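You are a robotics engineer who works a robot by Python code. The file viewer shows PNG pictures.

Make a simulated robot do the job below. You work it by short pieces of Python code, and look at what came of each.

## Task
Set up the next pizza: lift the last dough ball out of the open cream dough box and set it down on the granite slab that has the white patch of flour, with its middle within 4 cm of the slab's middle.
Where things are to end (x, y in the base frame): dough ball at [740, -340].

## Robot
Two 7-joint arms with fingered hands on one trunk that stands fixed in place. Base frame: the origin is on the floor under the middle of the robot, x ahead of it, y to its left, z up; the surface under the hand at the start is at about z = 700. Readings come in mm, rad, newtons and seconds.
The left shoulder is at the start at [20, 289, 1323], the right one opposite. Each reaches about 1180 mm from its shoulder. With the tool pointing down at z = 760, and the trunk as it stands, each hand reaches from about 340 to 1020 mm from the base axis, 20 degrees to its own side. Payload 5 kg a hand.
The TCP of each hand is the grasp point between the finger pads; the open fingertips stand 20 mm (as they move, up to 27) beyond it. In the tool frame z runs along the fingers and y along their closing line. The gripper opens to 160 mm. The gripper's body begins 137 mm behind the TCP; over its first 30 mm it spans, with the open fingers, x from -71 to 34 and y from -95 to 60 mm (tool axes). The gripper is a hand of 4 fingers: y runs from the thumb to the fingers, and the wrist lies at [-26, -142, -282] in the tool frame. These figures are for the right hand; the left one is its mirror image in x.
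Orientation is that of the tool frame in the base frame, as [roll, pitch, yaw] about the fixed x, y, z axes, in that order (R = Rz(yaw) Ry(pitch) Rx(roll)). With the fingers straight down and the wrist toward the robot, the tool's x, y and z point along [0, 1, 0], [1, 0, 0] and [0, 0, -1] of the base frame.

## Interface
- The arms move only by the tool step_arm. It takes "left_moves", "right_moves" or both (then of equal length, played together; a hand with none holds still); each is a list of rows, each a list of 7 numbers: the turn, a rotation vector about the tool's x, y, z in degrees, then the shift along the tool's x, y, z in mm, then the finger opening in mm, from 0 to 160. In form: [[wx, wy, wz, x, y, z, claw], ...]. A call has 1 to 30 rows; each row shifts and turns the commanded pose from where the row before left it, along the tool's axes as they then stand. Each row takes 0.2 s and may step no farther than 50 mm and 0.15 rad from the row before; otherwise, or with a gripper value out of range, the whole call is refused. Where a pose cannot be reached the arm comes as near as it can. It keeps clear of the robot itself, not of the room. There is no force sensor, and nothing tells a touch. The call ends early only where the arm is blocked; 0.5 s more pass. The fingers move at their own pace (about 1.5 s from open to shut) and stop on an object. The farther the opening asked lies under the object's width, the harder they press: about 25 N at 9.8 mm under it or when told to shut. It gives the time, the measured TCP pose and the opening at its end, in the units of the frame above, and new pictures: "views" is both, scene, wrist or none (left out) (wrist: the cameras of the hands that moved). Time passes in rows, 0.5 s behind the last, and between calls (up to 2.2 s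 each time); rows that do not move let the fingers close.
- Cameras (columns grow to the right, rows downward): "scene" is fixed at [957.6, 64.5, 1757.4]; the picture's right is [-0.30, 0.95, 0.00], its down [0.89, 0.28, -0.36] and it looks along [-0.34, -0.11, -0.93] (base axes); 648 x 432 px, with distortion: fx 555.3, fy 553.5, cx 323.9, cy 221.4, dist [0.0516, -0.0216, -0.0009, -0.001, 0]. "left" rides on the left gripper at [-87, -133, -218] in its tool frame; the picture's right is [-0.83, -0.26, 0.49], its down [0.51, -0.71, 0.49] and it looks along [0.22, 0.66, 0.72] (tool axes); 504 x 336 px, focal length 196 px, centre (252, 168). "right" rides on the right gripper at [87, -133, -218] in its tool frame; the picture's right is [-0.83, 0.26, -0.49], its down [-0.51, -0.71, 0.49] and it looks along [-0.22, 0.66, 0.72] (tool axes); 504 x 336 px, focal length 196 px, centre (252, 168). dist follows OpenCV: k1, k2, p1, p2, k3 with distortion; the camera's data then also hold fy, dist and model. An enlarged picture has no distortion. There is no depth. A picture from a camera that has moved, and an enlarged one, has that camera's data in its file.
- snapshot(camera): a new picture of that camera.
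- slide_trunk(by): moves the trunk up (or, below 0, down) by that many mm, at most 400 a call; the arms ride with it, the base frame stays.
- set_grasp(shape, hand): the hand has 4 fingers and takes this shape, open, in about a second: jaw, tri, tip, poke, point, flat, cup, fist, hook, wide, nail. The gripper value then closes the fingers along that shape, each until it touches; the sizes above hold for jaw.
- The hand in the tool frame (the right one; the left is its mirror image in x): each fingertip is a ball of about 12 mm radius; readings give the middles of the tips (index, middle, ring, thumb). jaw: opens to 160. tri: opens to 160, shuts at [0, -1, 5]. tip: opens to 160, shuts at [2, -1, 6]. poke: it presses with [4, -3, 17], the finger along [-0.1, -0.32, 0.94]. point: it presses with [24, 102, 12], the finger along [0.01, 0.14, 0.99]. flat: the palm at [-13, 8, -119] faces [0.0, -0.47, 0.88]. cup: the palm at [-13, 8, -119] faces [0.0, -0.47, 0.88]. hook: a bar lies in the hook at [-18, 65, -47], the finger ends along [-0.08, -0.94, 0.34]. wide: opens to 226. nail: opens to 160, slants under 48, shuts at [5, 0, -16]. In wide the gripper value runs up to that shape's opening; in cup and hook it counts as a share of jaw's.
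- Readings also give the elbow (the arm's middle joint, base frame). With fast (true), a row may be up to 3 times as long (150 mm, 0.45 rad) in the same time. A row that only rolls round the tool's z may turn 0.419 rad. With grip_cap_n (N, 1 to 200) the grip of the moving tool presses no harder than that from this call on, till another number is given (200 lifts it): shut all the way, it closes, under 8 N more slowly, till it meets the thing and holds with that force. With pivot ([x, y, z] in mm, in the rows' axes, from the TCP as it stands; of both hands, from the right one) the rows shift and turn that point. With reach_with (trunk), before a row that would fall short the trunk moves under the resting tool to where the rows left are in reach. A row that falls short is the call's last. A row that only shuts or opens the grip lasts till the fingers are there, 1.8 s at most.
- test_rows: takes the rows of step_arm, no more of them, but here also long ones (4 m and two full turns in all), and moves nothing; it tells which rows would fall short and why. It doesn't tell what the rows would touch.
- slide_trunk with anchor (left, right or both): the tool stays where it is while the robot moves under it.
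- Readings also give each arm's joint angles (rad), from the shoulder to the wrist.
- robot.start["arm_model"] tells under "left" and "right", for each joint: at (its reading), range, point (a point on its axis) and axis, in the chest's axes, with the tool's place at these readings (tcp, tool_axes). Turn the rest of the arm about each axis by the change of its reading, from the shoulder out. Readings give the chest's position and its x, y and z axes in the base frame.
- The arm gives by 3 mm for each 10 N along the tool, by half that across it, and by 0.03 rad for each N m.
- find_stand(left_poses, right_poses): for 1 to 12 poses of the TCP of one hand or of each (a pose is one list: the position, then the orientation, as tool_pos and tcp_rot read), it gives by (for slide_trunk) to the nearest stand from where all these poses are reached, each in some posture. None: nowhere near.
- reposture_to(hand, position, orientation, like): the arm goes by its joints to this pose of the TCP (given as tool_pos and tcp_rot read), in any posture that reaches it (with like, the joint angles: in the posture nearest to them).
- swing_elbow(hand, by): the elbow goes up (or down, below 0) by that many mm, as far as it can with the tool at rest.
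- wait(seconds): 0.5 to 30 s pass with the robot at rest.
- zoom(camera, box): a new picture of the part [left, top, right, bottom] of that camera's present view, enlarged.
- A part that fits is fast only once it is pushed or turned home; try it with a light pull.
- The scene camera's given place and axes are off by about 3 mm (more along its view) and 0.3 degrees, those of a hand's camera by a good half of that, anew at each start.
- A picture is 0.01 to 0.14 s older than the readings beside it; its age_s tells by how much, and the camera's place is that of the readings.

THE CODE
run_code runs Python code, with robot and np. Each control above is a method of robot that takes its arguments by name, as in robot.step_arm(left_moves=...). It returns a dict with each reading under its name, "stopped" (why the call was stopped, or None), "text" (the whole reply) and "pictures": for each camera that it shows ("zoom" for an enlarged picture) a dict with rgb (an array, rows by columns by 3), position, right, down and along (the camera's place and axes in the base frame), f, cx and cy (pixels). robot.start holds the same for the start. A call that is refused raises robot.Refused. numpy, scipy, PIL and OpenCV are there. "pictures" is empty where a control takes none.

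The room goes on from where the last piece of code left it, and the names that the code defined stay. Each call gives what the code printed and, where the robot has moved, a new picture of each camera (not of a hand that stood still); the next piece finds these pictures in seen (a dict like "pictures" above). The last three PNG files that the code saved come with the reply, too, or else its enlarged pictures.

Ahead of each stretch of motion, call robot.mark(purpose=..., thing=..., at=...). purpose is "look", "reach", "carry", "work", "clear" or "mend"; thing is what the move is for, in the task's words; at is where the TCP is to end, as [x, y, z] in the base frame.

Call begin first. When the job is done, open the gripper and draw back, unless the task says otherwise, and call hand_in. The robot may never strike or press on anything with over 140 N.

Request:
begin()

```text
The code runs in /workdir/runs/start0.
time: 0.0
left_tool_pos: [634.9, 319.8, 919.5]
left_tcp_rot: [-3.141, -0.002, 1.57]
left_gripper_width: 159.6
left_shape: jaw
left_fingertips: [[-11.5, 91.1, 5.1], [19.0, 92.3, 5.9], [48.4, 93.0, -0.4], [0.0, -93.2, 3.5]]
left_joint angles: [2.33, 0.206, -0.007, 2.119, 0.033, 0.443, -0.236]
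left_elbow: [360.0, 381.1, 1599.3]
right_tool_pos: [580.1, -296.7, 939.9]
right_tcp_rot: [-3.14, 0.0, 1.57]
right_gripper_width: 159.4
right_shape: jaw
right_fingertips: [[11.7, 91.0, 5.1], [-18.9, 91.6, 5.5], [-48.2, 92.2, -0.1], [0.1, -93.4, 2.9]]
right_joint angles: [2.409, 0.148, -0.012, 2.281, 0.031, 0.525, -0.176]
right_elbow: [339.8, -356.2, 1631.1]
trunk travel left (down, up): [-325.0, 365.0]
chest position: [9.7, 0.4, 1323.5]
chest axes: [[1.0, -0.0002, -0.0072], [0.0002, 1.0, -0.0002], [0.0072, 0.0002, 1.0]]
at 0 s; pictures: scene, right, left
```

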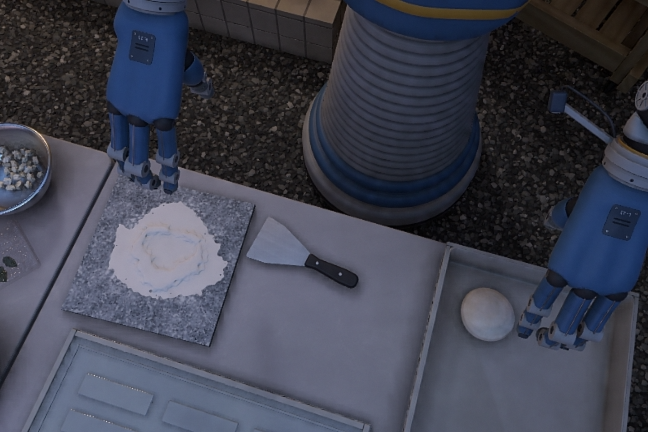

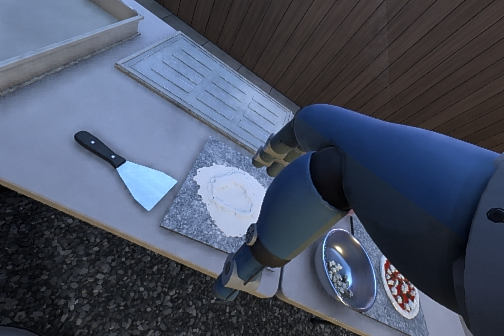

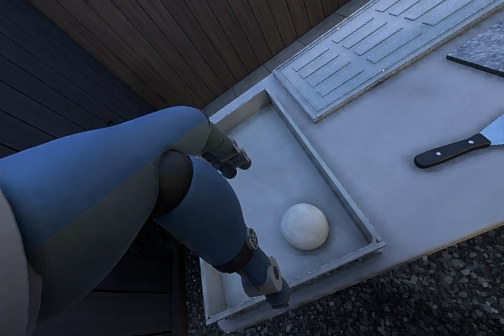

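```python
import json
print(robot.start.keys())
for k,v in robot.start['pictures'].items():
    print(k,{a:b for a,b in v.items() if a!='rgb'})
print(robot.start['arm_model'])
z1=robot.zoom(camera='scene',box=[408,240,648,400])
z2=robot.zoom(camera='scene',box=[40,160,310,360])
z3=robot.zoom(camera='left',box=[220,160,400,300])
for z in (z1,z2,z3):
    p=z['pictures']['zoom']; print(p['rgb'].shape,{a:b for a,b in p.items() if a!='rgb'})
```

```text
dict_keys(['stopped', 'text', 'time', 'left_tool_pos', 'left_tcp_rot', 'left_gripper_width', 'left_shape', 'left_fingertips', 'left_joint angles', 'left_elbow', 'right_tool_pos', 'right_tcp_rot', 'right_gripper_width', 'right_shape', 'right_fingertips', 'right_joint angles', 'right_elbow', 'trunk travel left (down, up)', 'chest position', 'chest axes', 'pictures', 'arm_model'])
scene {'position': array([ 957.6,   64.5, 1757.4]), 'right': array([-0.3   ,  0.9539,  0.    ]), 'down': array([ 0.8904,  0.28  , -0.3589]), 'along': array([-0.3424, -0.1077, -0.9334]), 'f': 555.3, 'cx': 323.9, 'cy': 221.4, 'fy': 553.5, 'dist': array([ 0.0516, -0.0216, -0.0009, -0.001 ,  0.    ]), 'model': 'radial', 'age_s': 0.042}
right {'position': array([ 447.1, -210. , 1157.6]), 'right': array([ 0.2589, -0.8353,  0.4851]), 'down': array([-0.7102, -0.505 , -0.4905]), 'along': array([ 0.6546, -0.2175, -0.724 ]), 'f': 196.0, 'cx': 252.0, 'cy': 168.0, 'age_s': 0.023}
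left {'position': array([ 502.5,  232.7, 1138.4]), 'right': array([-0.2597, -0.8348, -0.4856]), 'down': array([-0.7098,  0.5059, -0.4901]), 'along': array([ 0.6548,  0.2174, -0.7239]), 'f': 196.0, 'cx': 252.0, 'cy': 168.0, 'age_s': 0.05}
{'left': {'at': [2.33036, 0.2056, -0.00768, 2.11883, 0.03281, 0.44279, -0.2351], 'range': [[-1.15192, 2.96706], [-0.40143, 2.56563], [-2.56563, 2.56563], [0.03491, 2.51327], [-2.86234, 2.86234], [-2.00713, 2.00713], [-3.00197, 3.00197]], 'point': [[10.4, 208.0, 1.1], [10.4, 288.8, 1.1], [105.0, 316.2, 92.2], [349.7, 380.3, 279.8], [412.6, 373.3, 158.8], [475.4, 345.3, -113.3], [509.1, 345.3, -156.8]], 'axis': [[0.0, -1.0, -0.0002], [-0.6938, -0.0001, 0.7202], [-0.705, -0.2041, -0.6792], [-0.1523, 0.9789, -0.136], [-0.2239, 0.0998, 0.9695], [0.1838, -0.9726, 0.1426], [-0.6125, 0.0002, 0.7905]], 'slides': [False, False, False, False, False, False, False], 'tcp': [621.6, 318.8, -393.3], 'tool_axes': [[0.0004, 1.0, 0.0001], [0.9999, -0.0004, 0.0134], [0.0134, 0.0001, -0.9999]]}, 'right': {'at': [2.40943, 0.1487, -0.01169, 2.28097, 0.03176, 0.52569, -0.17558], 'range': [[-1.15192, 2.96706], [-0.40143, 2.56563], [-2.56563, 2.56563], [0.03491, 2.51327], [-2.86234, 2.86234], [-2.00713, 2.00713], [-3.00197, 3.00197]], 'point': [[10.4, -208.5, 1.0], [10.4, -289.3, 1.0], [98.4, -309.2, 100.3], [329.5, -356.0, 309.0], [382.0, -348.5, 183.1], [421.1, -323.8, -93.7], [454.8, -323.8, -137.2]], 'axis': [[0.0, -1.0, -0.0002], [0.7485, 0.0001, -0.6631], [0.6558, -0.1482, 0.7403], [0.1069, 0.9889, 0.1033], [0.1391, 0.088, -0.9864], [-0.1381, -0.9846, -0.1074], [0.6125, 0.0003, -0.7905]], 'slides': [False, False, False, False, False, False, False], 'tcp': [567.3, -297.3, -373.7], 'tool_axes': [[0.0, 1.0, 0.0004], [0.9999, 0.0, 0.0134], [0.0134, 0.0004, -0.9999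]]}}
(436, 648, 3) {'position': array([ 957.6,   64.5, 1757.4]), 'right': array([-0.3   ,  0.9539,  0.    ]), 'down': array([ 0.8904,  0.28  , -0.3589]), 'along': array([-0.3424, -0.1077, -0.9334]), 'f': 1516.6, 'cx': -227.4, 'cy': -50.9, 'age_s': 0.042}
(436, 648, 3) {'position': array([ 957.6,   64.5, 1757.4]), 'right': array([-0.3   ,  0.9539,  0.    ]), 'down': array([ 0.8904,  0.28  , -0.3589]), 'along': array([-0.3424, -0.1077, -0.9334]), 'f': 1209.5, 'cx': 644.1, 'cy': 134.0, 'age_s': 0.042}
(336, 504, 3) {'position': array([ 502.5,  232.7, 1138.4]), 'right': array([-0.2597, -0.8348, -0.4856]), 'down': array([-0.7098,  0.5059, -0.4901]), 'along': array([ 0.6548,  0.2174, -0.7239]), 'f': 470.4, 'cx': 112.8, 'cy': 19.2, 'age_s': 0.05}
at 0 s; pictures: 002_zoom.png, 003_zoom.png, 004_zoom.png
```

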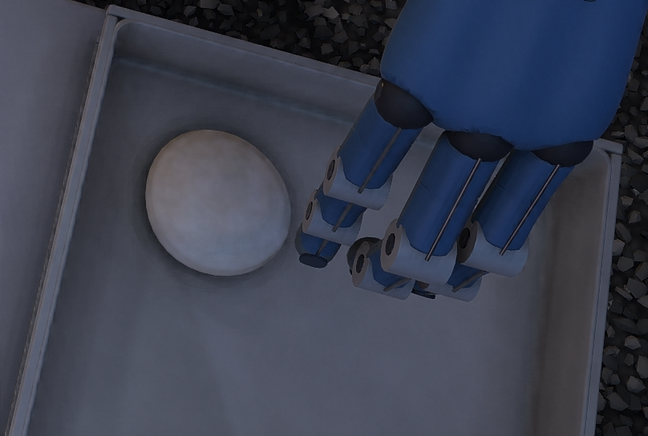

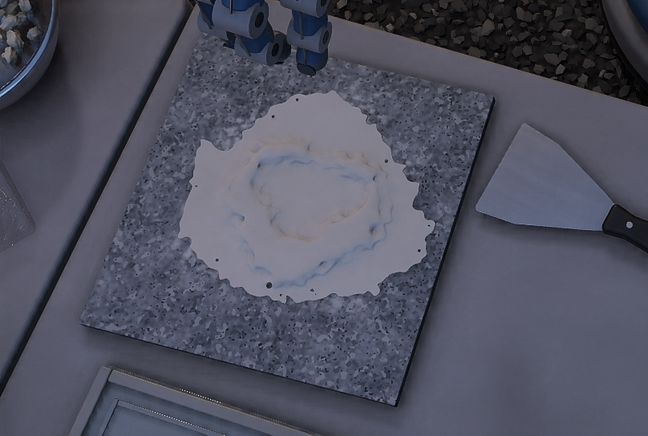

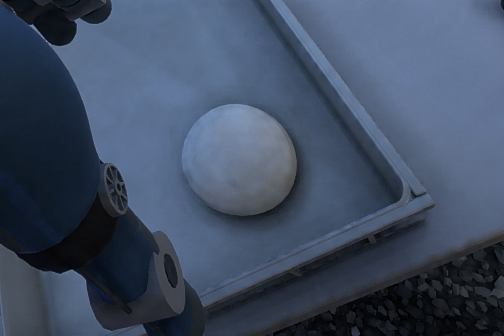

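```python
from PIL import Image
import cv2
P1,P2,P3=[z['pictures']['zoom'] for z in (z1,z2,z3)]
def ray(p,u,v):
    if 'dist' in p and p.get('dist') is not None:
        K=np.array([[p['f'],0,p['cx']],[0,p.get('fy',p['f']),p['cy']],[0,0,1]])
        x,y=cv2.undistortPoints(np.array([[[u,v]]],float),K,np.array(p['dist'],float))[0,0]
    else:
        x=(u-p['cx'])/p['f'];y=(v-p['cy'])/p['f']
    d=x*np.array(p['right'])+y*np.array(p['down'])+np.array(p['along'])
    return np.array(p['position'],float),d/np.linalg.norm(d)
def onz(p,u,v,z):
    o,d=ray(p,u,v); return o+d*(z-o[2])/d[2]
def tri(*obs):
    A=np.zeros((3,3));b=np.zeros(3);rs=[]
    for p,u,v in obs:
        o,d=ray(p,u,v);M=np.eye(3)-np.outer(d,d);A+=M;b+=M@o;rs.append((o,M))
    X=np.linalg.solve(A,b)
    return X.round(1),[round(float(np.linalg.norm(M@(X-o))),1) for o,M in rs]
def proj(p,X):
    X=np.atleast_2d(X)-np.array(p['position'])
    x=X@np.array(p['right']);y=X@np.array(p['down']);z=X@np.array(p['along'])
    x=x/z;y=y/z
    if p.get('dist') is not None:
        k1,k2,p1,p2,k3=p['dist'];r2=x*x+y*y;c=1+k1*r2+k2*r2**2+k3*r2**3
        x,y=x*c+2*p1*x*y+p2*(r2+2*x*x),y*c+p1*(r2+2*y*y)+2*p2*x*y
    return np.stack([p['f']*x+p['cx'],p.get('fy',p['f'])*y+p['cy']],-1)
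print('ball',tri((P1,218,202),(P3,239,160)))
print('box corner',tri((P1,106,5),(P3,434,204)))
for z in (700,720):
    c=[onz(P2,*uv,z) for uv in [(494,96),(396,404),(81,322)]]
    print(z,np.round(c),(c[0]+c[2])/2)
za=robot.zoom(camera='scene',box=[440,275,548,355])['pictures']['zoom']
zb=robot.zoom(camera='left',box=[262,195,352,260])['pictures']['zoom']
zc=robot.zoom(camera='right',box=[130,120,310,290])['pictures']['zoom']
```

```text
ball (array([661. , 294.6, 712.9]), [0.3, 0.3])
box corner (array([562.2, 184.4, 759.1]), [1.6, 1.6])
700 [[ 576. -205.  700.]
 [ 872. -187.  700.]
 [ 889. -479.  700.]] [ 732.20838293 -341.83190738  700.        ]
720 [[ 583. -200.  720.]
 [ 874. -182.  720.]
 [ 890. -469.  720.]] [ 736.47151168 -334.14641641  720.        ]
at 0 s; pictures: 005_zoom.png, 006_zoom.png, 007_zoom.png
```

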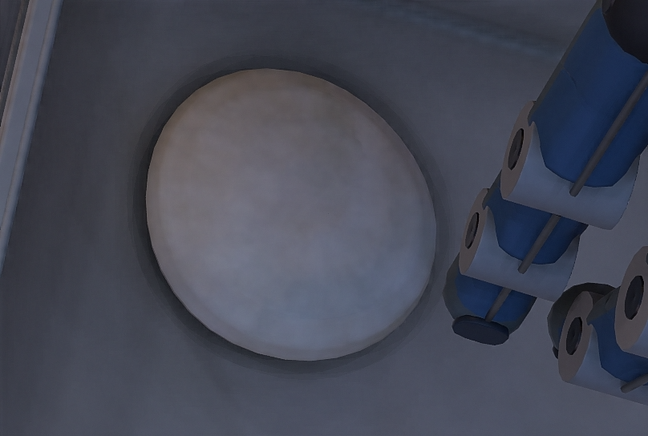

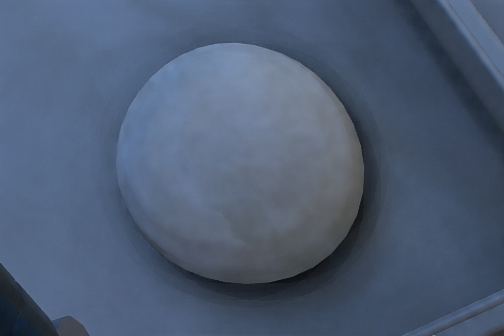

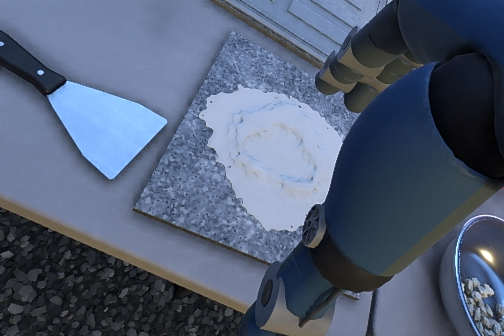

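```python
from scipy.optimize import least_squares
oa=[(147,205),(152,160),(175,111),(215,79),(265,69),(320,78),(375,112),(415,165),(436,230),(425,285),(385,335),(310,360),(240,347),(185,303),(157,255)]
ob=[(117,165),(127,110),(165,66),(200,47),(235,43),(290,58),(335,96),(360,150),(362,195),(340,240),(300,272),(250,283),(195,270),(148,236),(124,200)]
def res(q):
    c=q[:3];S=np.array([q[3],q[3],q[4]]);r=[]
    for p,o in ((za,oa),(zb,ob)):
        for u,v in o:
            a,d=ray(p,u,v);a=(a-c)/S;d=d/S;d/=np.linalg.norm(d)
            r.append((np.linalg.norm(a-(a@d)*d)-1)*q[3])
    return r
s=least_squares(res,[661,295,713,48,30]);print(s.x,np.round(s.fun,1))
print('slab',tri((P2,494,96),(zc,133,209)),tri((P2,396,404),(zc,233,32)))
S0=robot.start['pictures']
print('box near-left',onz(P1,622,146,759),'near-right',onz(P1,106,5,759),'right wall',onz(P1,8,436,759), 'left wall',onz(P1,598,430,759))
print('inner',onz(P1,120,20,759),onz(P1,30,430,759),onz(P1,370,90,759))
print('box far-right', onz(S0['left'],266,88,759),onz(S0['left'],386,245,759),onz(S0['left'],206,324,759))
print('scraper tip',tri((P2,525,124),(zc,111,180)),tri((P2,476,209),(zc,167,121)))
def up(a,n,g=0.7,k=2):
    im=(255*(a/255.)**g).astype(np.uint8);Image.fromarray(im).resize((a.shape[1]*k,a.shape[0]*k),Image.LANCZOS).save(n)
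up(S0['scene']['rgb'],'s.png');up(S0['left']['rgb'],'l.png');up(S0['right']['rgb'],'r.png')
```

```text
[662.43784393 293.91375415 716.91193468  49.56686224  32.53128375] [-0.7  0.1  1.9  2.6  1.3 -0.2 -2.1 -2.8 -0.5  0.1  0.6  0.3  0.4 -0.7
 -0.9  1.7  1.7  0.1  0.1 -0.8 -1.8 -1.6 -0.3  1.2  0.8  0.2 -0.7 -1.4
 -0.3  1.5]
slab (array([ 579.3, -200.5,  711.7]), [1.4, 1.4]) (array([ 873.1, -184.5,  712.1]), [0.6, 0.6])
box near-left [555.36534298 536.0949488  759.        ] near-right [561.53098697 182.96276292 759.        ] right wall [859.43381459 188.51487668 759.        ] left wall [744.67291927 541.42633824 759.        ]
inner [569.35421493 194.68260628 759.        ] [851.79323795 200.81943162 759.        ] [567.37774638 368.19088899 759.        ]
box far-right [1131.47513035  199.60731821  759.        ] [562.79404318 185.72164594 759.        ] [559.7155294 542.2780921 759.       ]
scraper tip (array([ 596.6, -164.5,  709.5]), [0.7, 0.7]) (array([ 688.3, -178.7,  710.5]), [1.0, 1.0])
at 0 s; pictures: s.png, l.png, r.png
```

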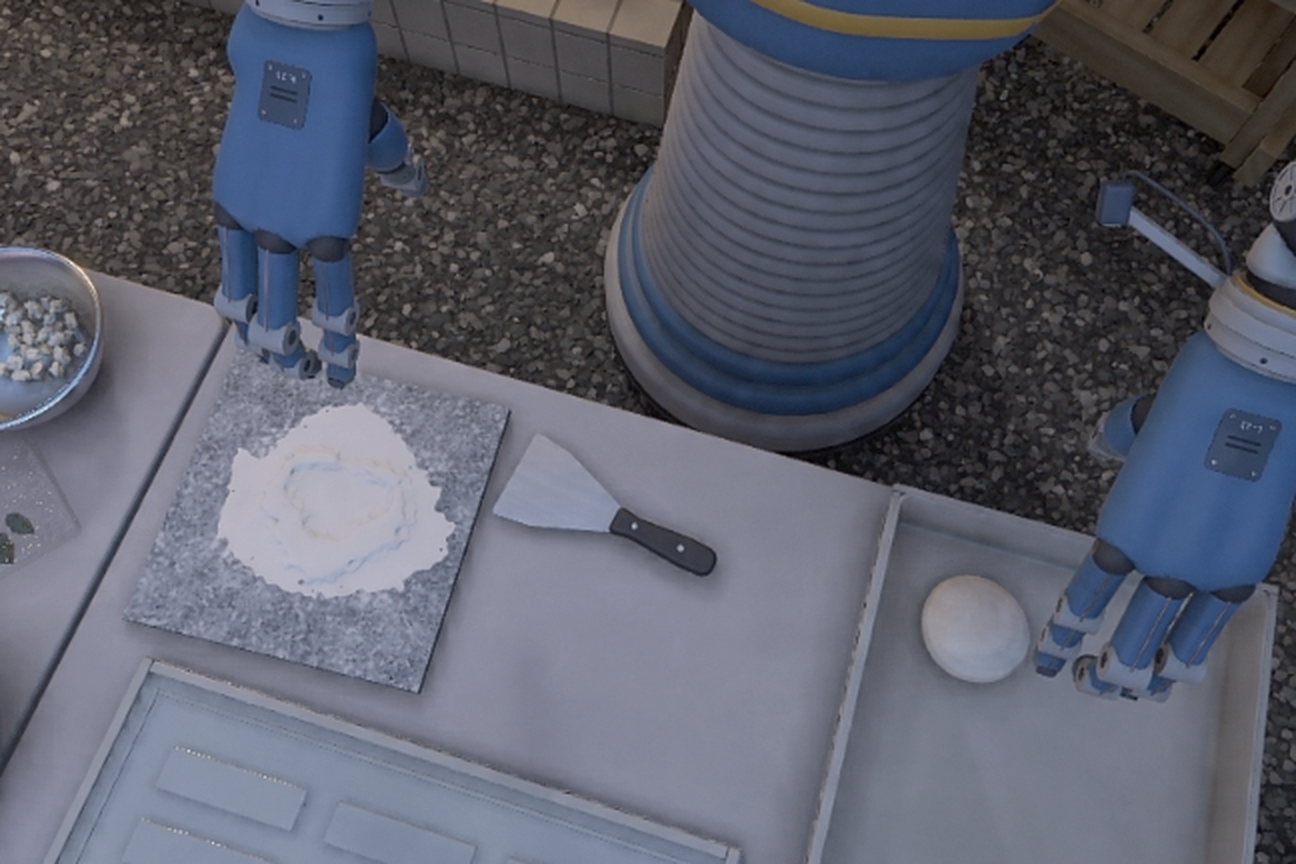

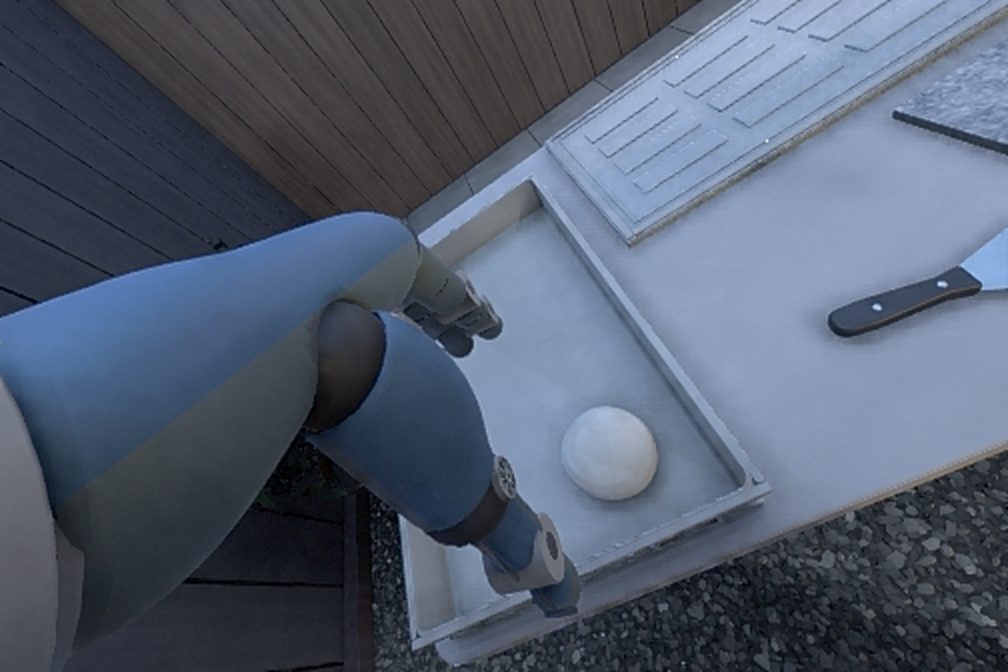

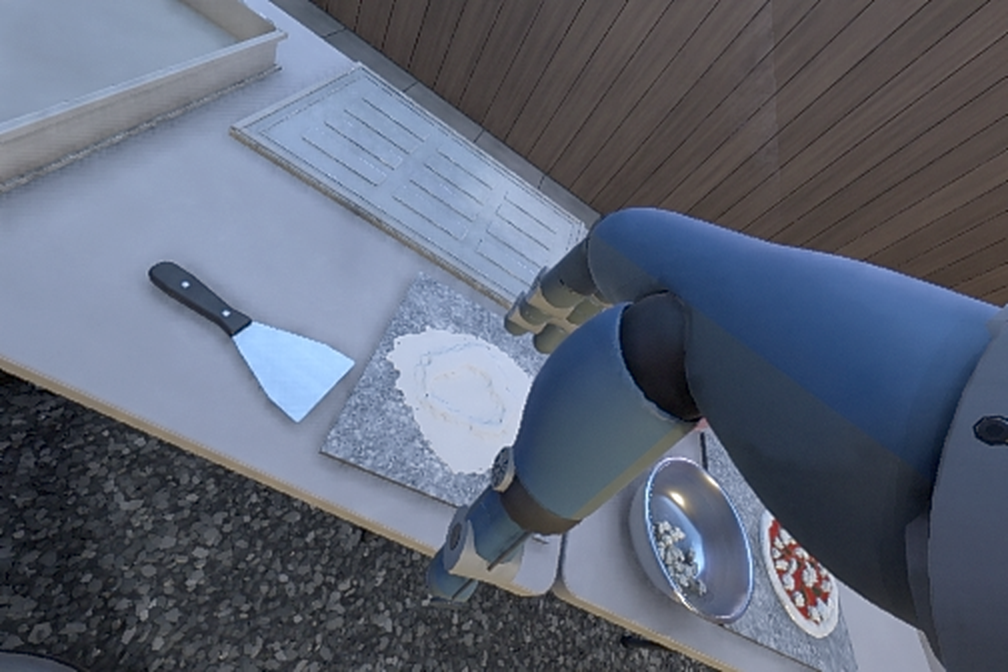

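```python
from scipy.spatial.transform import Rotation as Rot
def pose(p,yaw): return list(map(float,p))+[np.pi,0,np.pi/2+np.radians(yaw)]
def Ryaw(yaw): return Rot.from_euler('xyz',[np.pi,0,np.pi/2+np.radians(yaw)])
def cur(st,h): return np.array(st[h+'_tool_pos'],float),Rot.from_euler('xyz',st[h+'_tcp_rot'])
def rows_from(p,R,wps):
    out=[]
    for q,Q,g in wps:
        q=np.array(q,float)
        out.append([*map(float,np.degrees((R.inv()*Q).as_rotvec())),*map(float,R.inv().apply(q-p)),float(g)])
        p,R=q,Q
    return out
for y in (-40,-55,-70):
    print(y,robot.find_stand(left_poses=[pose([662,294,732],-40),pose([662,294,830],-40),pose([740,-340,742],y),pose([740,-340,840],y)])['text'])
print(robot.find_stand(right_poses=[pose([662,294,732],40),pose([662,294,830],40),pose([740,-340,742],0),pose([740,-340,840],0)])['text'])
st=robot.start
pl,Rl=cur(st,'left');pr,Rr=cur(st,'right')
for y in (-40,-60):
    L=rows_from(pl,Rl,[([662,294,820],Ryaw(-40),125),([662,294,732],Ryaw(-40),125),([662,294,830],Ryaw(-40),125),([700,0,830],Ryaw(y),125),([740,-340,800],Ryaw(y),125),([740,-340,742],Ryaw(y),125)])
    Rr_=rows_from(pr,Rr,[(pr,Rr,160)]*3+[([480,-600,960],Ryaw(-20),160)]*3)
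    print(robot.test_rows(left_moves=L,right_moves=Rr_)['text'])
```

```text
-40 by: -200.0
-55 by: None
-70 by: None
by: -200.0
left hand would fall short: row 6 (row 6: joint 2 at its end (1 is at the shoulder); short by 46.0 mm and 0.0 rad; the last pose is in reach with the trunk moved by -100.0 mm; with reach_with the robot looks for a place from which the rows are in reach)
left fingertips at the last pose, as now bent (base frame): [[802.0, -408.0, 740.0], [822.0, -386.0, 739.0], [842.0, -364.0, 745.0], [668.0, -281.0, 742.0]]
right fingertips at the last pose, as now bent (base frame): [[569.0, -621.0, 956.0], [560.0, -650.0, 955.0], [551.0, -677.0, 961.0], [392.0, -569.0, 958.0]]
left hand would fall short: row 5, 6 (row 5: joint 2 at its end (1 is at the shoulder); short by 19.0 mm and 0.0 rad; the last pose is in reach with the trunk moved by -100.0 mm; with reach_with the robot looks for a place from which the rows are in reach)
left fingertips at the last pose, as now bent (base frame): [[775.0, -425.0, 740.0], [802.0, -411.0, 739.0], [827.0, -398.0, 745.0], [693.0, -261.0, 741.0]]
right fingertips at the last pose, as now bent (base frame): [[569.0, -621.0, 956.0], [560.0, -650.0, 955.0], [551.0, -677.0, 961.0], [392.0, -569.0, 958.0]]
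at 0 s; pictures: scene
```

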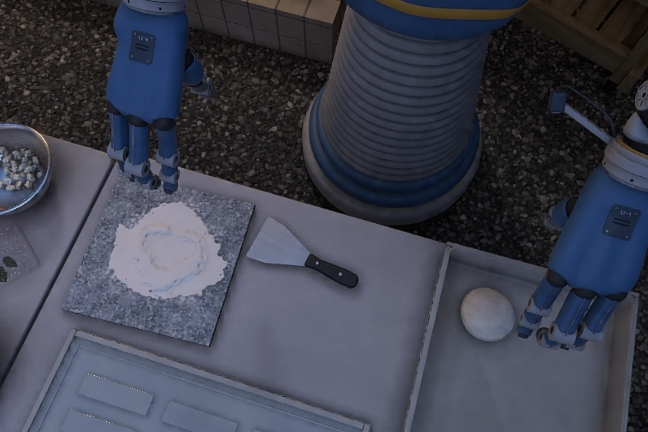

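```python
for y in (-20,-30,-40,-45,-50):
    print(y,robot.find_stand(left_poses=[pose([662,294,732],-40),pose([662,294,830],-40),pose([740,-340,742],y),pose([740,-340,840],y)])['text'])
for y in (0,20,30,45,60):
    print('R',y,robot.find_stand(right_poses=[pose([662,294,732],y),pose([662,294,830],y),pose([740,-340,742],0),pose([740,-340,840],0)])['text'])
for y in (30,45):
    Rr_=rows_from(pr,Rr,[([640,0,880],Ryaw(y/2),125),([662,294,820],Ryaw(y),125),([662,294,732],Ryaw(y),125),([662,294,830],Ryaw(y),125),([700,0,830],Ryaw(y),125),([740,-340,800],Ryaw(y),125),([740,-340,742],Ryaw(y),125)])
    L=rows_from(pl,Rl,[([520,620,960],Ryaw(20),160)]*7)
    print(y,robot.test_rows(left_moves=L,right_moves=Rr_)['text'])
for y in (-25,-35,-45):
    L=rows_from(pl,Rl,[([662,294,820],Ryaw(-40),125),([662,294,732],Ryaw(-40),125),([662,294,830],Ryaw(-40),125),([700,0,830],Ryaw(y),125),([740,-340,800],Ryaw(y),125),([740,-340,742],Ryaw(y),125)])
    Rr_=rows_from(pr,Rr,[(pr,Rr,160)]*3+[([480,-600,960],Ryaw(-20),160)]*3)
    print(y,robot.test_rows(left_moves=L,right_moves=Rr_)['text'])
```

```text
-20 by: None
-30 by: -200.0
-40 by: -200.0
-45 by: None
-50 by: None
R 0 by: None
R 20 by: None
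R 30 by: 0.0
R 45 by: -200.0
R 60 by: -200.0
30 every row is in reach
left fingertips at the last pose, as now bent (base frame): [[608.0, 640.0, 955.0], [599.0, 669.0, 954.0], [590.0, 696.0, 960.0], [431.0, 587.0, 957.0]]
right fingertips at the last pose, as now bent (base frame): [[813.0, -285.0, 739.0], [829.0, -311.0, 738.0], [845.0, -335.0, 744.0], [660.0, -387.0, 740.0]]
45 every row is in reach
left fingertips at the last pose, as now bent (base frame): [[608.0, 640.0, 955.0], [599.0, 669.0, 954.0], [590.0, 696.0, 960.0], [431.0, 587.0, 957.0]]
right fingertips at the last pose, as now bent (base frame): [[797.0, -268.0, 739.0], [819.0, -289.0, 738.0], [840.0, -308.0, 744.0], [674.0, -406.0, 740.0]]
-25 left hand would fall short: row 5, 6 (row 5: joint 2 at its end (1 is at the shoulder); short by 7.0 mm and 0.0 rad; the last pose is in reach with the trunk moved by -150.0 mm; with reach_with the robot looks for a place from which the rows are in reach)
left fingertips at the last pose, as now bent (base frame): [[817.0, -390.0, 740.0], [831.0, -363.0, 739.0], [844.0, -337.0, 745.0], [655.0, -302.0, 742.0]]
right fingertips at the last pose, as now bent (base frame): [[569.0, -621.0, 956.0], [560.0, -650.0, 955.0], [551.0, -677.0, 961.0], [392.0, -569.0, 958.0]]
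-35 left hand would fall short: row 6 (row 6: joint 2 at its end (1 is at the shoulder); short by 51.0 mm and 0.0 rad; the last pose is in reach with the trunk moved by -150.0 mm; with reach_with the robot looks for a place from which the rows are in reach)
left fingertips at the last pose, as now bent (base frame): [[808.0, -402.0, 740.0], [826.0, -378.0, 739.0], [843.0, -355.0, 745.0], [663.0, -288.0, 742.0]]
right fingertips at the last pose, as now bent (base frame): [[569.0, -621.0, 956.0], [560.0, -650.0, 955.0], [551.0, -677.0, 961.0], [392.0, -569.0, 958.0]]
-45 left hand would fall short: row 6 (row 6: joint 2 at its end (1 is at the shoulder); short by 48.0 mm and 0.0 rad; the last pose is in reach with the trunk moved by -50.0 mm; with reach_with the robot looks for a place from which the rows are in reach)
left fingertips at the last pose, as now bent (base frame): [[796.0, -413.0, 740.0], [818.0, -393.0, 739.0], [839.0, -373.0, 745.0], [674.0, -275.0, 742.0]]
right fingertips at the last pose, as now bent (base frame): [[569.0, -621.0, 956.0], [560.0, -650.0, 955.0], [551.0, -677.0, 961.0], [392.0, -569.0, 958.0]]
at 0 s; pictures: scene
```

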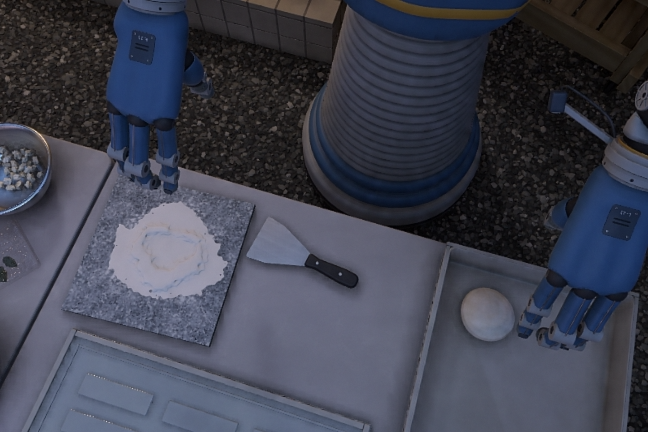

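```python
from scipy.spatial.transform import Slerp
for uv in [(186,290),(170,250),(60,285)]: print('left floor',onz(S0['left'],*uv,0).round())
for uv in [(520,20),(610,75)]: print('scene floor',onz(S0['scene'],*uv,0).round())
def ease(n,a=0.25):
    t=(np.arange(n*20)+.5)/(n*20); v=np.minimum(1,np.minimum(t,1-t)/a); v=np.sin(v*np.pi/2)
    s=np.cumsum(v)/v.sum(); return s[19::20]
def bez(ctrl,s):
    c=np.array(ctrl,float);t=np.linspace(0,1,400)[:,None,None];q=np.repeat(c[None],400,0)
    while q.shape[1]>1: q=q[:,:-1]*(1-t)+q[:,1:]*t
    q=q[:,0];L=np.r_[0,np.cumsum(np.linalg.norm(np.diff(q,axis=0),axis=1))];L/=L[-1]
    return np.stack([np.interp(s,L,q[:,i]) for i in range(3)],1)
def path(ctrl,R0,R1,g0,g1,n,a=0.25):
    s=np.clip(ease(n,a),0,1);pts=bez(ctrl,s);sl=Slerp([0,1],Rot.concatenate([R0,R1]))
    return [(pts[i],sl(s[i]),g0+(g1-g0)*s[i]) for i in range(n)]
YAW=48
ball=np.array([662,294,717.])
G=ball+Ryaw(YAW).apply([10,0,0]);G[2]=835;print(G)
wr=path([pr,[620,0,930],[G[0],G[1]-60,900],G],Rr,Ryaw(YAW),160,128,17)
wl=path([pl,[600,570,950]],Rl,Ryaw(12),160,160,9);wl+= [wl[-1]]*8
RR=rows_from(pr,Rr,wr);LL=rows_from(pl,Rl,wl)
print(np.round([np.linalg.norm(r[3:6]) for r in RR]),np.round([np.linalg.norm(r[3:6]) for r in LL]))
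D=G.copy();D[2]=730
ext=rows_from(pr,Rr,wr+[(D,Ryaw(YAW),128),(G,Ryaw(YAW),128),([700,0,850],Ryaw(30),128),([740,-330,740],Ryaw(10),128)])
print(robot.test_rows(right_moves=ext,left_moves=LL+[[0]*6+[160]]*4)['text'])
```

```text
left floor [ 898. 1303.    0.]
left floor [1234. 1453.    0.]
left floor [1525. 3048.    0.]
scene floor [-719.  337.    0.]
scene floor [-563.  701.    0.]
[654.56855175 300.69130606 835.        ]
[ 8. 23. 35. 43. 44. 44. 44. 44. 44. 44. 44. 44. 44. 43. 35. 23.  8.] [12. 29. 35. 35. 35. 35. 35. 29. 12.  0.  0.  0.  0.  0.  0.  0.  0.]
every row is in reach
left fingertips at the last pose, as now bent (base frame): [[690.0, 578.0, 946.0], [685.0, 607.0, 945.0], [680.0, 636.0, 950.0], [508.0, 550.0, 948.0]]
right fingertips at the last pose, as now bent (base frame): [[828.0, -304.0, 736.0], [834.0, -333.0, 735.0], [840.0, -361.0, 741.0], [648.0, -347.0, 738.0]]
at 0 s; pictures: scene
```

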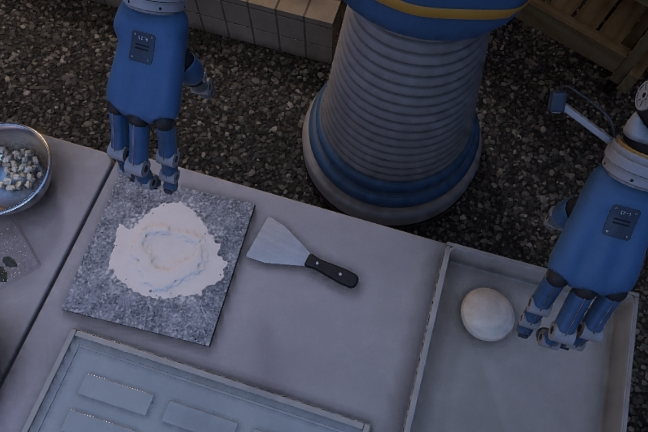

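```python
robot.mark(purpose='reach',thing='dough ball',at=[float(x) for x in G])
st=robot.step_arm(right_moves=RR,left_moves=LL,views='both')
print(st['text'])
```

```text
time: 5.2
left_tool_pos: [598.8, 572.0, 949.3]
left_tcp_rot: [3.141, 0.002, 1.782]
left_gripper_width: 159.7
left_shape: jaw
left_fingertips: [[-11.5, 91.1, 5.1], [19.0, 92.3, 5.9], [48.4, 93.0, -0.4], [0.0, -93.2, 3.5]]
left_joint angles: [2.529, 0.569, -0.33, 2.037, -0.171, 0.283, -0.293]
left_elbow: [260.5, 538.9, 1608.8]
right_tool_pos: [656.4, 302.8, 835.1]
right_tcp_rot: [-3.141, -0.003, 2.402]
right_gripper_width: 128.6
right_shape: jaw
right_fingertips: [[10.9, 76.6, 6.5], [-19.3, 77.6, 6.3], [-48.1, 78.1, -0.9], [-0.2, -77.7, 5.3]]
right_joint angles: [1.805, -0.38, 0.654, 1.204, 1.489, 0.264, -2.061]
right_elbow: [421.9, -103.8, 1389.9]
left joints allow a turn about the tool's z of: [3.316, -1.047]
right joints allow a turn about the tool's z of: [1.047, 0.0]
trunk travel left (down, up): [-325.0, 365.0]
chest position: [9.6, 6.3, 1323.4]
chest axes: [[1.0, 0.0, -0.0073], [0.0, 1.0, -0.0049], [0.0073, 0.0049, 1.0]]
at 5 s; pictures: scene, right, left
```

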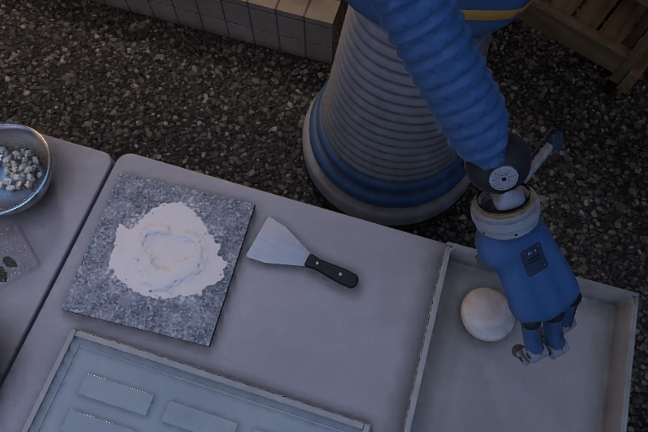

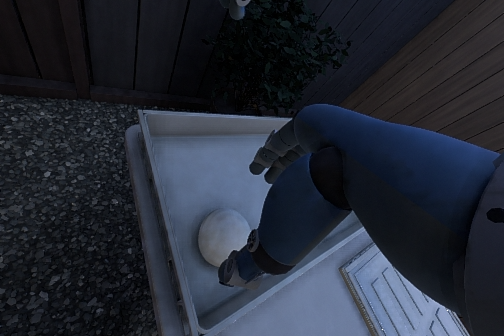

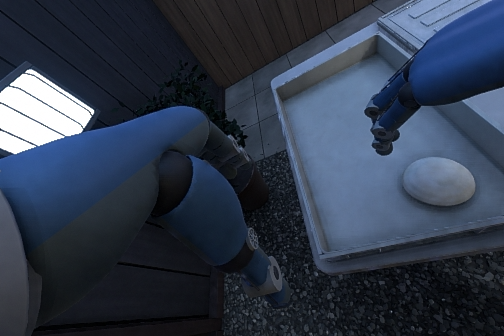

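```python
zd=robot.zoom(camera='left',box=[385,140,493,220])['pictures']['zoom']
ze=robot.zoom(camera='right',box=[170,195,290,285])['pictures']['zoom']
zf=robot.zoom(camera='scene',box=[40,160,280,360])['pictures']['zoom']
S1=dict(seen)
```

```text
at 5 s; pictures: 035_zoom.png, 036_zoom.png, 037_zoom.png
```

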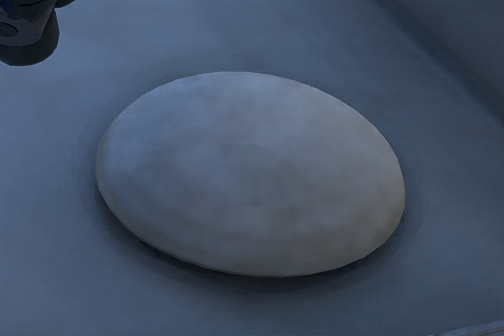

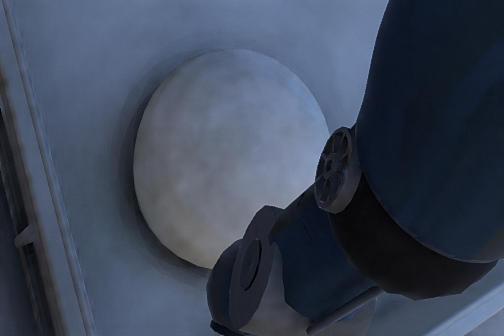

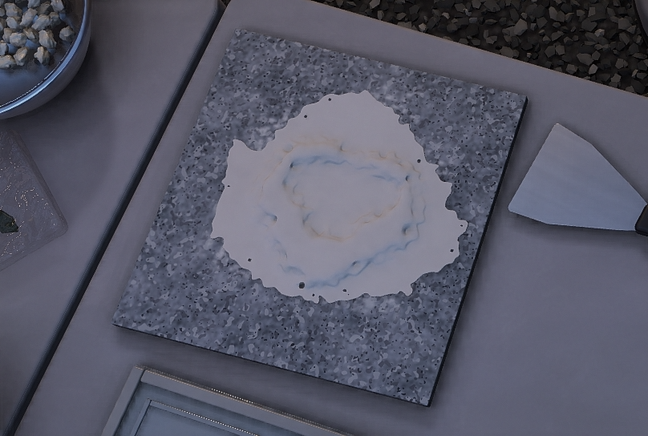

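```python
od=[(96,168),(104,133),(135,101),(180,79),(230,71),(290,80),(345,103),(385,140),(405,190),(398,225),(370,253),(320,272),(270,277),(210,269),(155,248),(112,212)]
oe=[(134,165),(141,120),(162,83),(195,57),(232,49),(275,60),(308,89),(328,128),(140,205),(160,241),(185,260),(208,268)]
views=((za,oa),(zb,ob),(zd,od),(ze,oe))
def res2(q):
    c=q[:3];S=q[3:6];Rm=Rot.from_euler('z',q[6]).as_matrix();r=[]
    for p,o in views:
        for u,v in o:
            a,d=ray(p,u,v);a=Rm.T@(a-c)/S;d=Rm.T@d/S;d/=np.linalg.norm(d)
            r.append((np.linalg.norm(a-(a@d)*d)-1)*45)
    return r
s=least_squares(res2,[661,295,713,50,47,30,0.5]);print(s.x.round(1),np.degrees(s.x[6]),np.round(s.fun,1))
c=np.array([onz(zf,*uv,712) for uv in [(237,29),(527,96),(428,404),(113,322)]]);print(c.round(),c.mean(0))
print('corner',tri((S1['right'],138,110),(S1['left'],319,260),(S1['scene'],639,293),(S0['left'],206,324)))
zg=robot.zoom(camera='left',box=[264,10,504,280])['pictures']['zoom']
zh=robot.zoom(camera='right',box=[110,90,400,336])['pictures']['zoom']
up(zg['rgb'],'g.png',0.6);up(zh['rgb'],'h.png',0.6)
```

```text
[662.7 294.4 716.8  51.1  48.2  32.3   0.8] 46.311154663943576 [ 0.1  0.2  1.1  1.5  0.7  0.1 -0.9 -1.5 -0.5 -1.  -1.3 -0.9  0.5  0.5
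  0.4  0.3 -0.  -0.5  0.5  0.3 -0.4 -0.9 -0.7  0.2  0.1  0.3  0.3 -0.2
  0.1  0.8  0.  -0.5 -1.2 -0.3  0.5 -0.3 -0.5 -0.9 -0.   1.   1.1  0.4
  0.1 -0.1  0.5  0.8 -1.1 -0.3  0.5  1.2  1.   0.5  0.2  1.1 -0.9 -0.6
 -0.9 -1.2]
[[ 598. -490.  712.]
 [ 580. -201.  712.]
 [ 873. -184.  712.]
 [ 890. -473.  712.]] [ 735.11184244 -337.24590034  712.        ]
corner (array([557.6, 534. , 767.8]), [1.6, 2.1, 2.1, 1.1])
at 5 s; pictures: g.png, h.png
```

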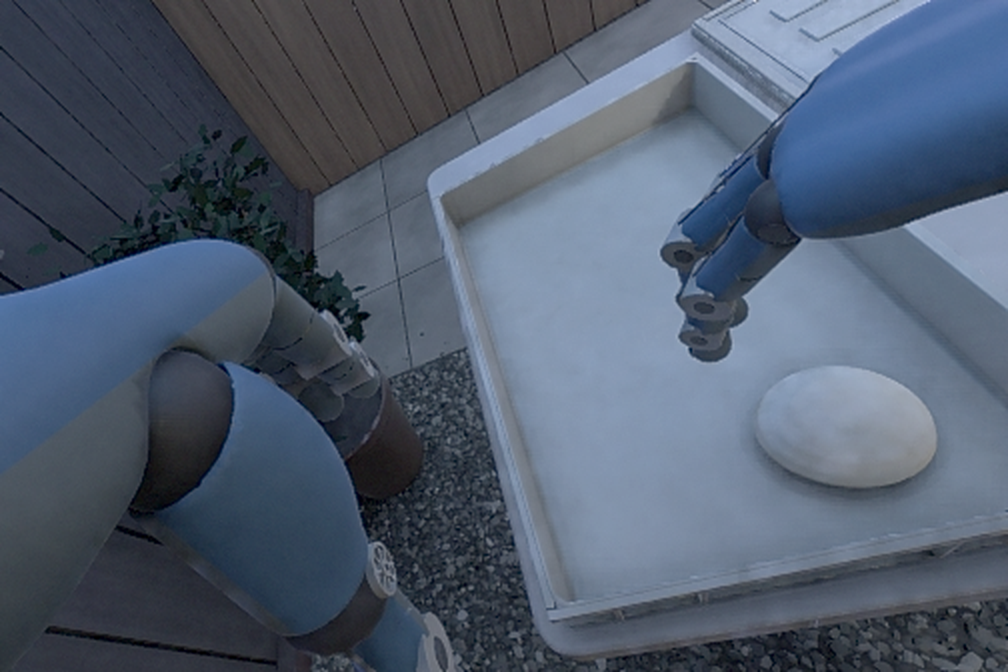

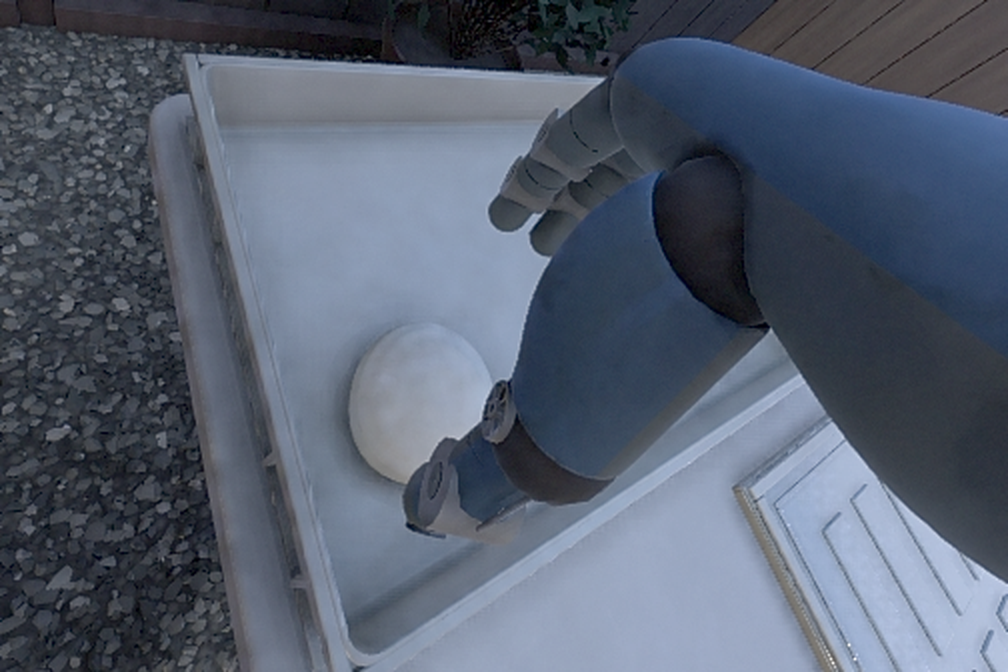

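```python
print('far right floor corner',tri((zg,693/2,108/2),(S0['left'],544/2,206/2)))
print('near left floor corner',tri((zg,568/2,598/2),(zh,222/2,134/2),(S0['left'],455/2,612/2)))
def plane(p,a,b):
    o,d1=ray(p,*a);_,d2=ray(p,*b);n=np.cross(d1,d2);return o,n/np.linalg.norm(n)
o1,n1=plane(zh,(230/2,128/2),(530/2,125/2));o2,n2=plane(zg,(462/2,235/2),(560/2,560/2))
for x in (620,750):
    print(np.linalg.solve(np.array([n1,n2,[1,0,0]]),[n1@o1,n2@o2,x]).round(1))
p,R=cur(st,'right')
D=np.array([655.3,301.1,727.])
wd=path([p,D],R,Ryaw(YAW),128,126,6,a=0.4)
RD=rows_from(p,R,wd);print(np.round(RD,1))
print(robot.test_rows(right_moves=RD)['text'])
```

```text
far right floor corner (array([1108.2,  207.8,  710.3]), [0.3, 0.3])
near left floor corner (array([585.2, 527.2, 696.4]), [0.6, 2.4, 2.4])
[620.  523.1 705.8]
[750.  523.8 705.7]
[[-0.000e+00 -0.000e+00 -0.000e+00 -0.000e+00 -1.000e-01  8.000e+00
   1.279e+02]
 [-0.000e+00 -0.000e+00 -1.000e-01 -1.000e-01 -4.000e-01  2.070e+01
   1.275e+02]
 [-0.000e+00 -0.000e+00 -1.000e-01 -1.000e-01 -5.000e-01  2.530e+01
   1.270e+02]
 [-0.000e+00 -0.000e+00 -1.000e-01 -1.000e-01 -5.000e-01  2.530e+01
   1.265e+02]
 [-0.000e+00 -0.000e+00 -1.000e-01 -1.000e-01 -4.000e-01  2.070e+01
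   1.261e+02]
 [-0.000e+00 -0.000e+00 -0.000e+00 -0.000e+00 -1.000e-01  8.000e+00
   1.260e+02]]
every row is in reach
right fingertips at the last pose, as now bent (base frame): [[697.0, 363.0, 723.0], [719.0, 344.0, 723.0], [741.0, 325.0, 729.0], [602.0, 240.0, 723.0]]
at 5 s; pictures: scene
```

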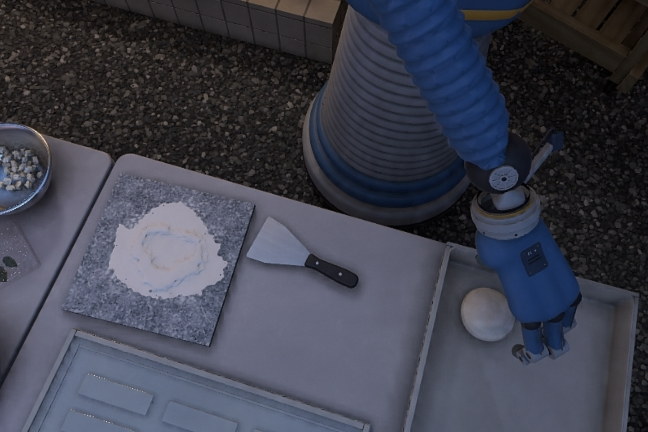

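```python
for r in RD: r[6]=128.
robot.mark(purpose='reach',thing='dough ball',at=[float(x) for x in D])
st=robot.step_arm(right_moves=RD,views='both')
print(st['text'])
zi=robot.zoom(camera='left',box=[350,110,504,230])['pictures']['zoom']
zj=robot.zoom(camera='right',box=[170,120,350,300])['pictures']['zoom']
up(zi['rgb'],'i.png',0.6);up(zj['rgb'],'j.png',0.6)
```

```text
time: 7.0
left_tool_pos: [597.7, 570.8, 949.4]
left_tcp_rot: [3.141, 0.002, 1.782]
left_gripper_width: 159.7
left_shape: jaw
left_fingertips: [[-11.5, 91.1, 5.1], [19.0, 92.3, 5.9], [48.4, 93.0, -0.4], [0.0, -93.2, 3.5]]
left_joint angles: [2.532, 0.569, -0.33, 2.037, -0.162, 0.276, -0.302]
left_elbow: [260.6, 540.8, 1606.2]
right_tool_pos: [655.4, 302.1, 728.2]
right_tcp_rot: [3.139, 0.004, 2.416]
right_gripper_width: 128.6
right_shape: jaw
right_fingertips: [[10.9, 76.6, 6.5], [-19.3, 77.6, 6.3], [-48.1, 78.1, -0.9], [-0.2, -77.7, 5.3]]
right_joint angles: [1.456, -0.279, 0.864, 1.033, 1.173, 0.412, -2.171]
right_elbow: [438.0, -141.4, 1249.9]
right joints allow a turn about the tool's z of: [0.873, 0.0]
trunk travel left (down, up): [-325.0, 365.0]
chest position: [9.8, 5.2, 1321.3]
chest axes: [[1.0, -0.0001, -0.0075], [0.0001, 1.0, -0.0048], [0.0075, 0.0048, 1.0]]
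at 7 s; pictures: scene, right, i.png, j.png
```

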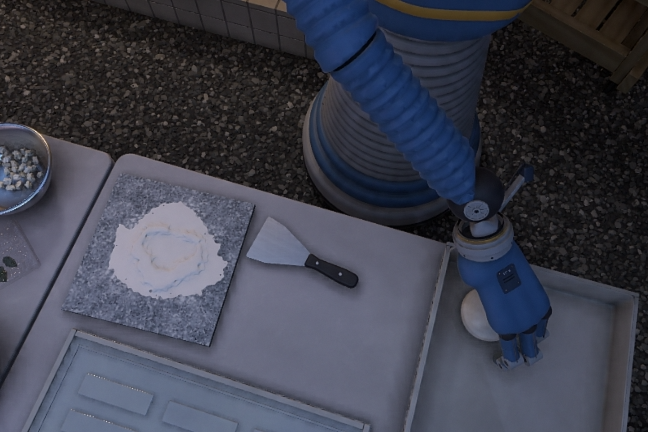

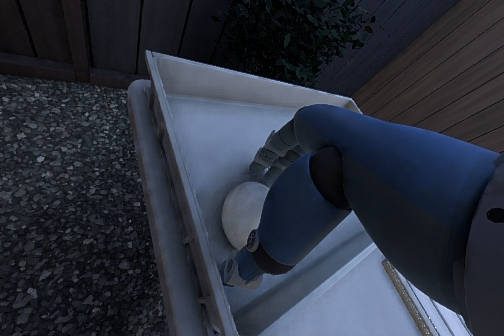

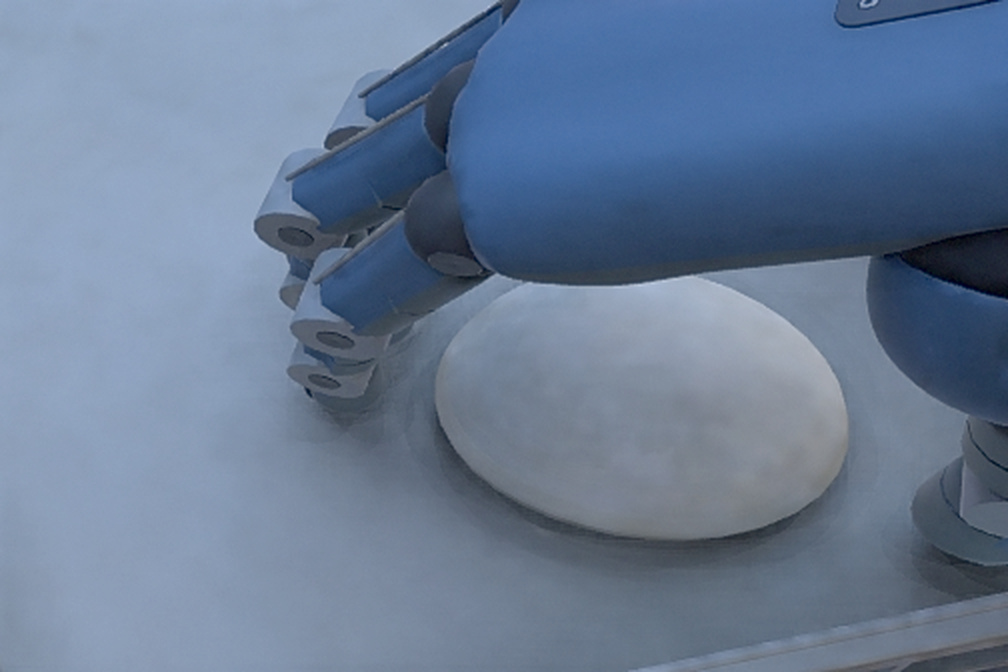

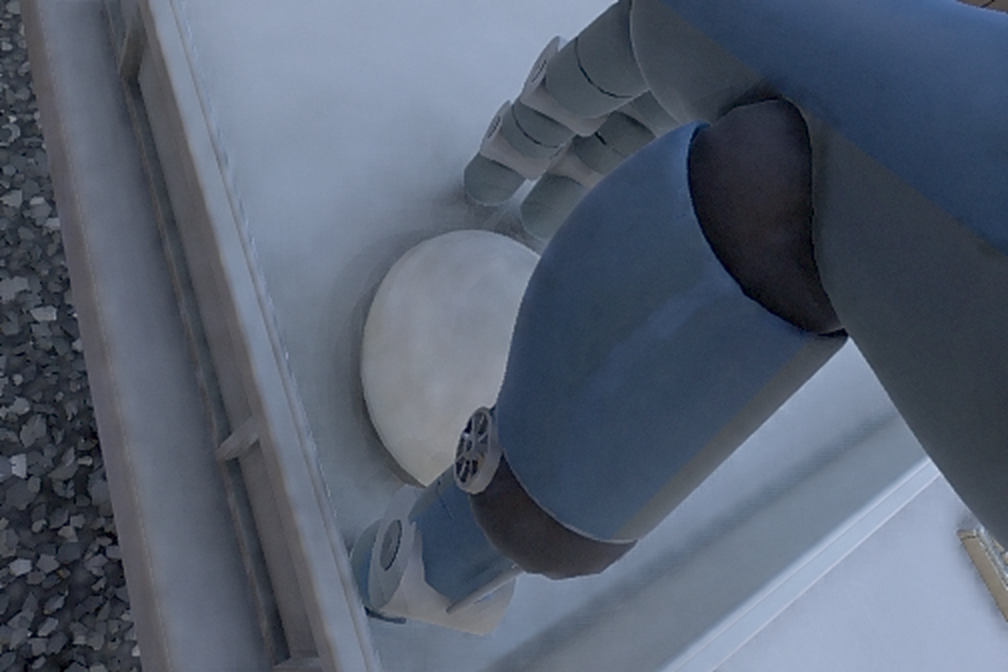

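```python
robot.mark(purpose='reach',thing='dough ball',at=[655.4,302.1,726.2])
st=robot.step_arm(right_moves=[[0,0,0,0,0,2,116],[0,0,0,0,0,0,0]],grip_cap_n=10,views='both')
print(st['text'])
zi=robot.zoom(camera='left',box=[350,110,504,230])['pictures']['zoom']
zj=robot.zoom(camera='right',box=[170,120,350,300])['pictures']['zoom']
up(zi['rgb'],'i.png',0.6);up(zj['rgb'],'j.png',0.6)
```

```text
time: 9.3
left_tool_pos: [597.7, 570.9, 949.4]
left_tcp_rot: [3.141, 0.002, 1.782]
left_gripper_width: 159.7
left_shape: jaw
left_fingertips: [[-11.5, 91.1, 5.1], [19.0, 92.3, 5.9], [48.4, 93.0, -0.4], [0.0, -93.2, 3.5]]
left_joint angles: [2.532, 0.569, -0.33, 2.037, -0.162, 0.276, -0.302]
left_elbow: [260.6, 540.8, 1606.2]
right_tool_pos: [655.4, 301.6, 725.3]
right_tcp_rot: [3.139, 0.004, 2.416]
right_gripper_width: 80.2
right_shape: jaw
right_fingertips: [[10.3, 49.1, 6.7], [-18.7, 50.4, 7.1], [-47.6, 44.7, -0.8], [0.2, -57.8, 4.6]]
right_joint angles: [1.452, -0.281, 0.86, 1.031, 1.168, 0.408, -2.166]
right_elbow: [433.8, -141.3, 1248.8]
right joints allow a turn about the tool's z of: [0.873, 0.0]
trunk travel left (down, up): [-325.0, 365.0]
chest position: [9.8, 5.2, 1321.3]
chest axes: [[1.0, 0.0, -0.0075], [0.0, 1.0, -0.0049], [0.0075, 0.0049, 1.0]]
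at 11 s; pictures: scene, right, i.png, j.png
```

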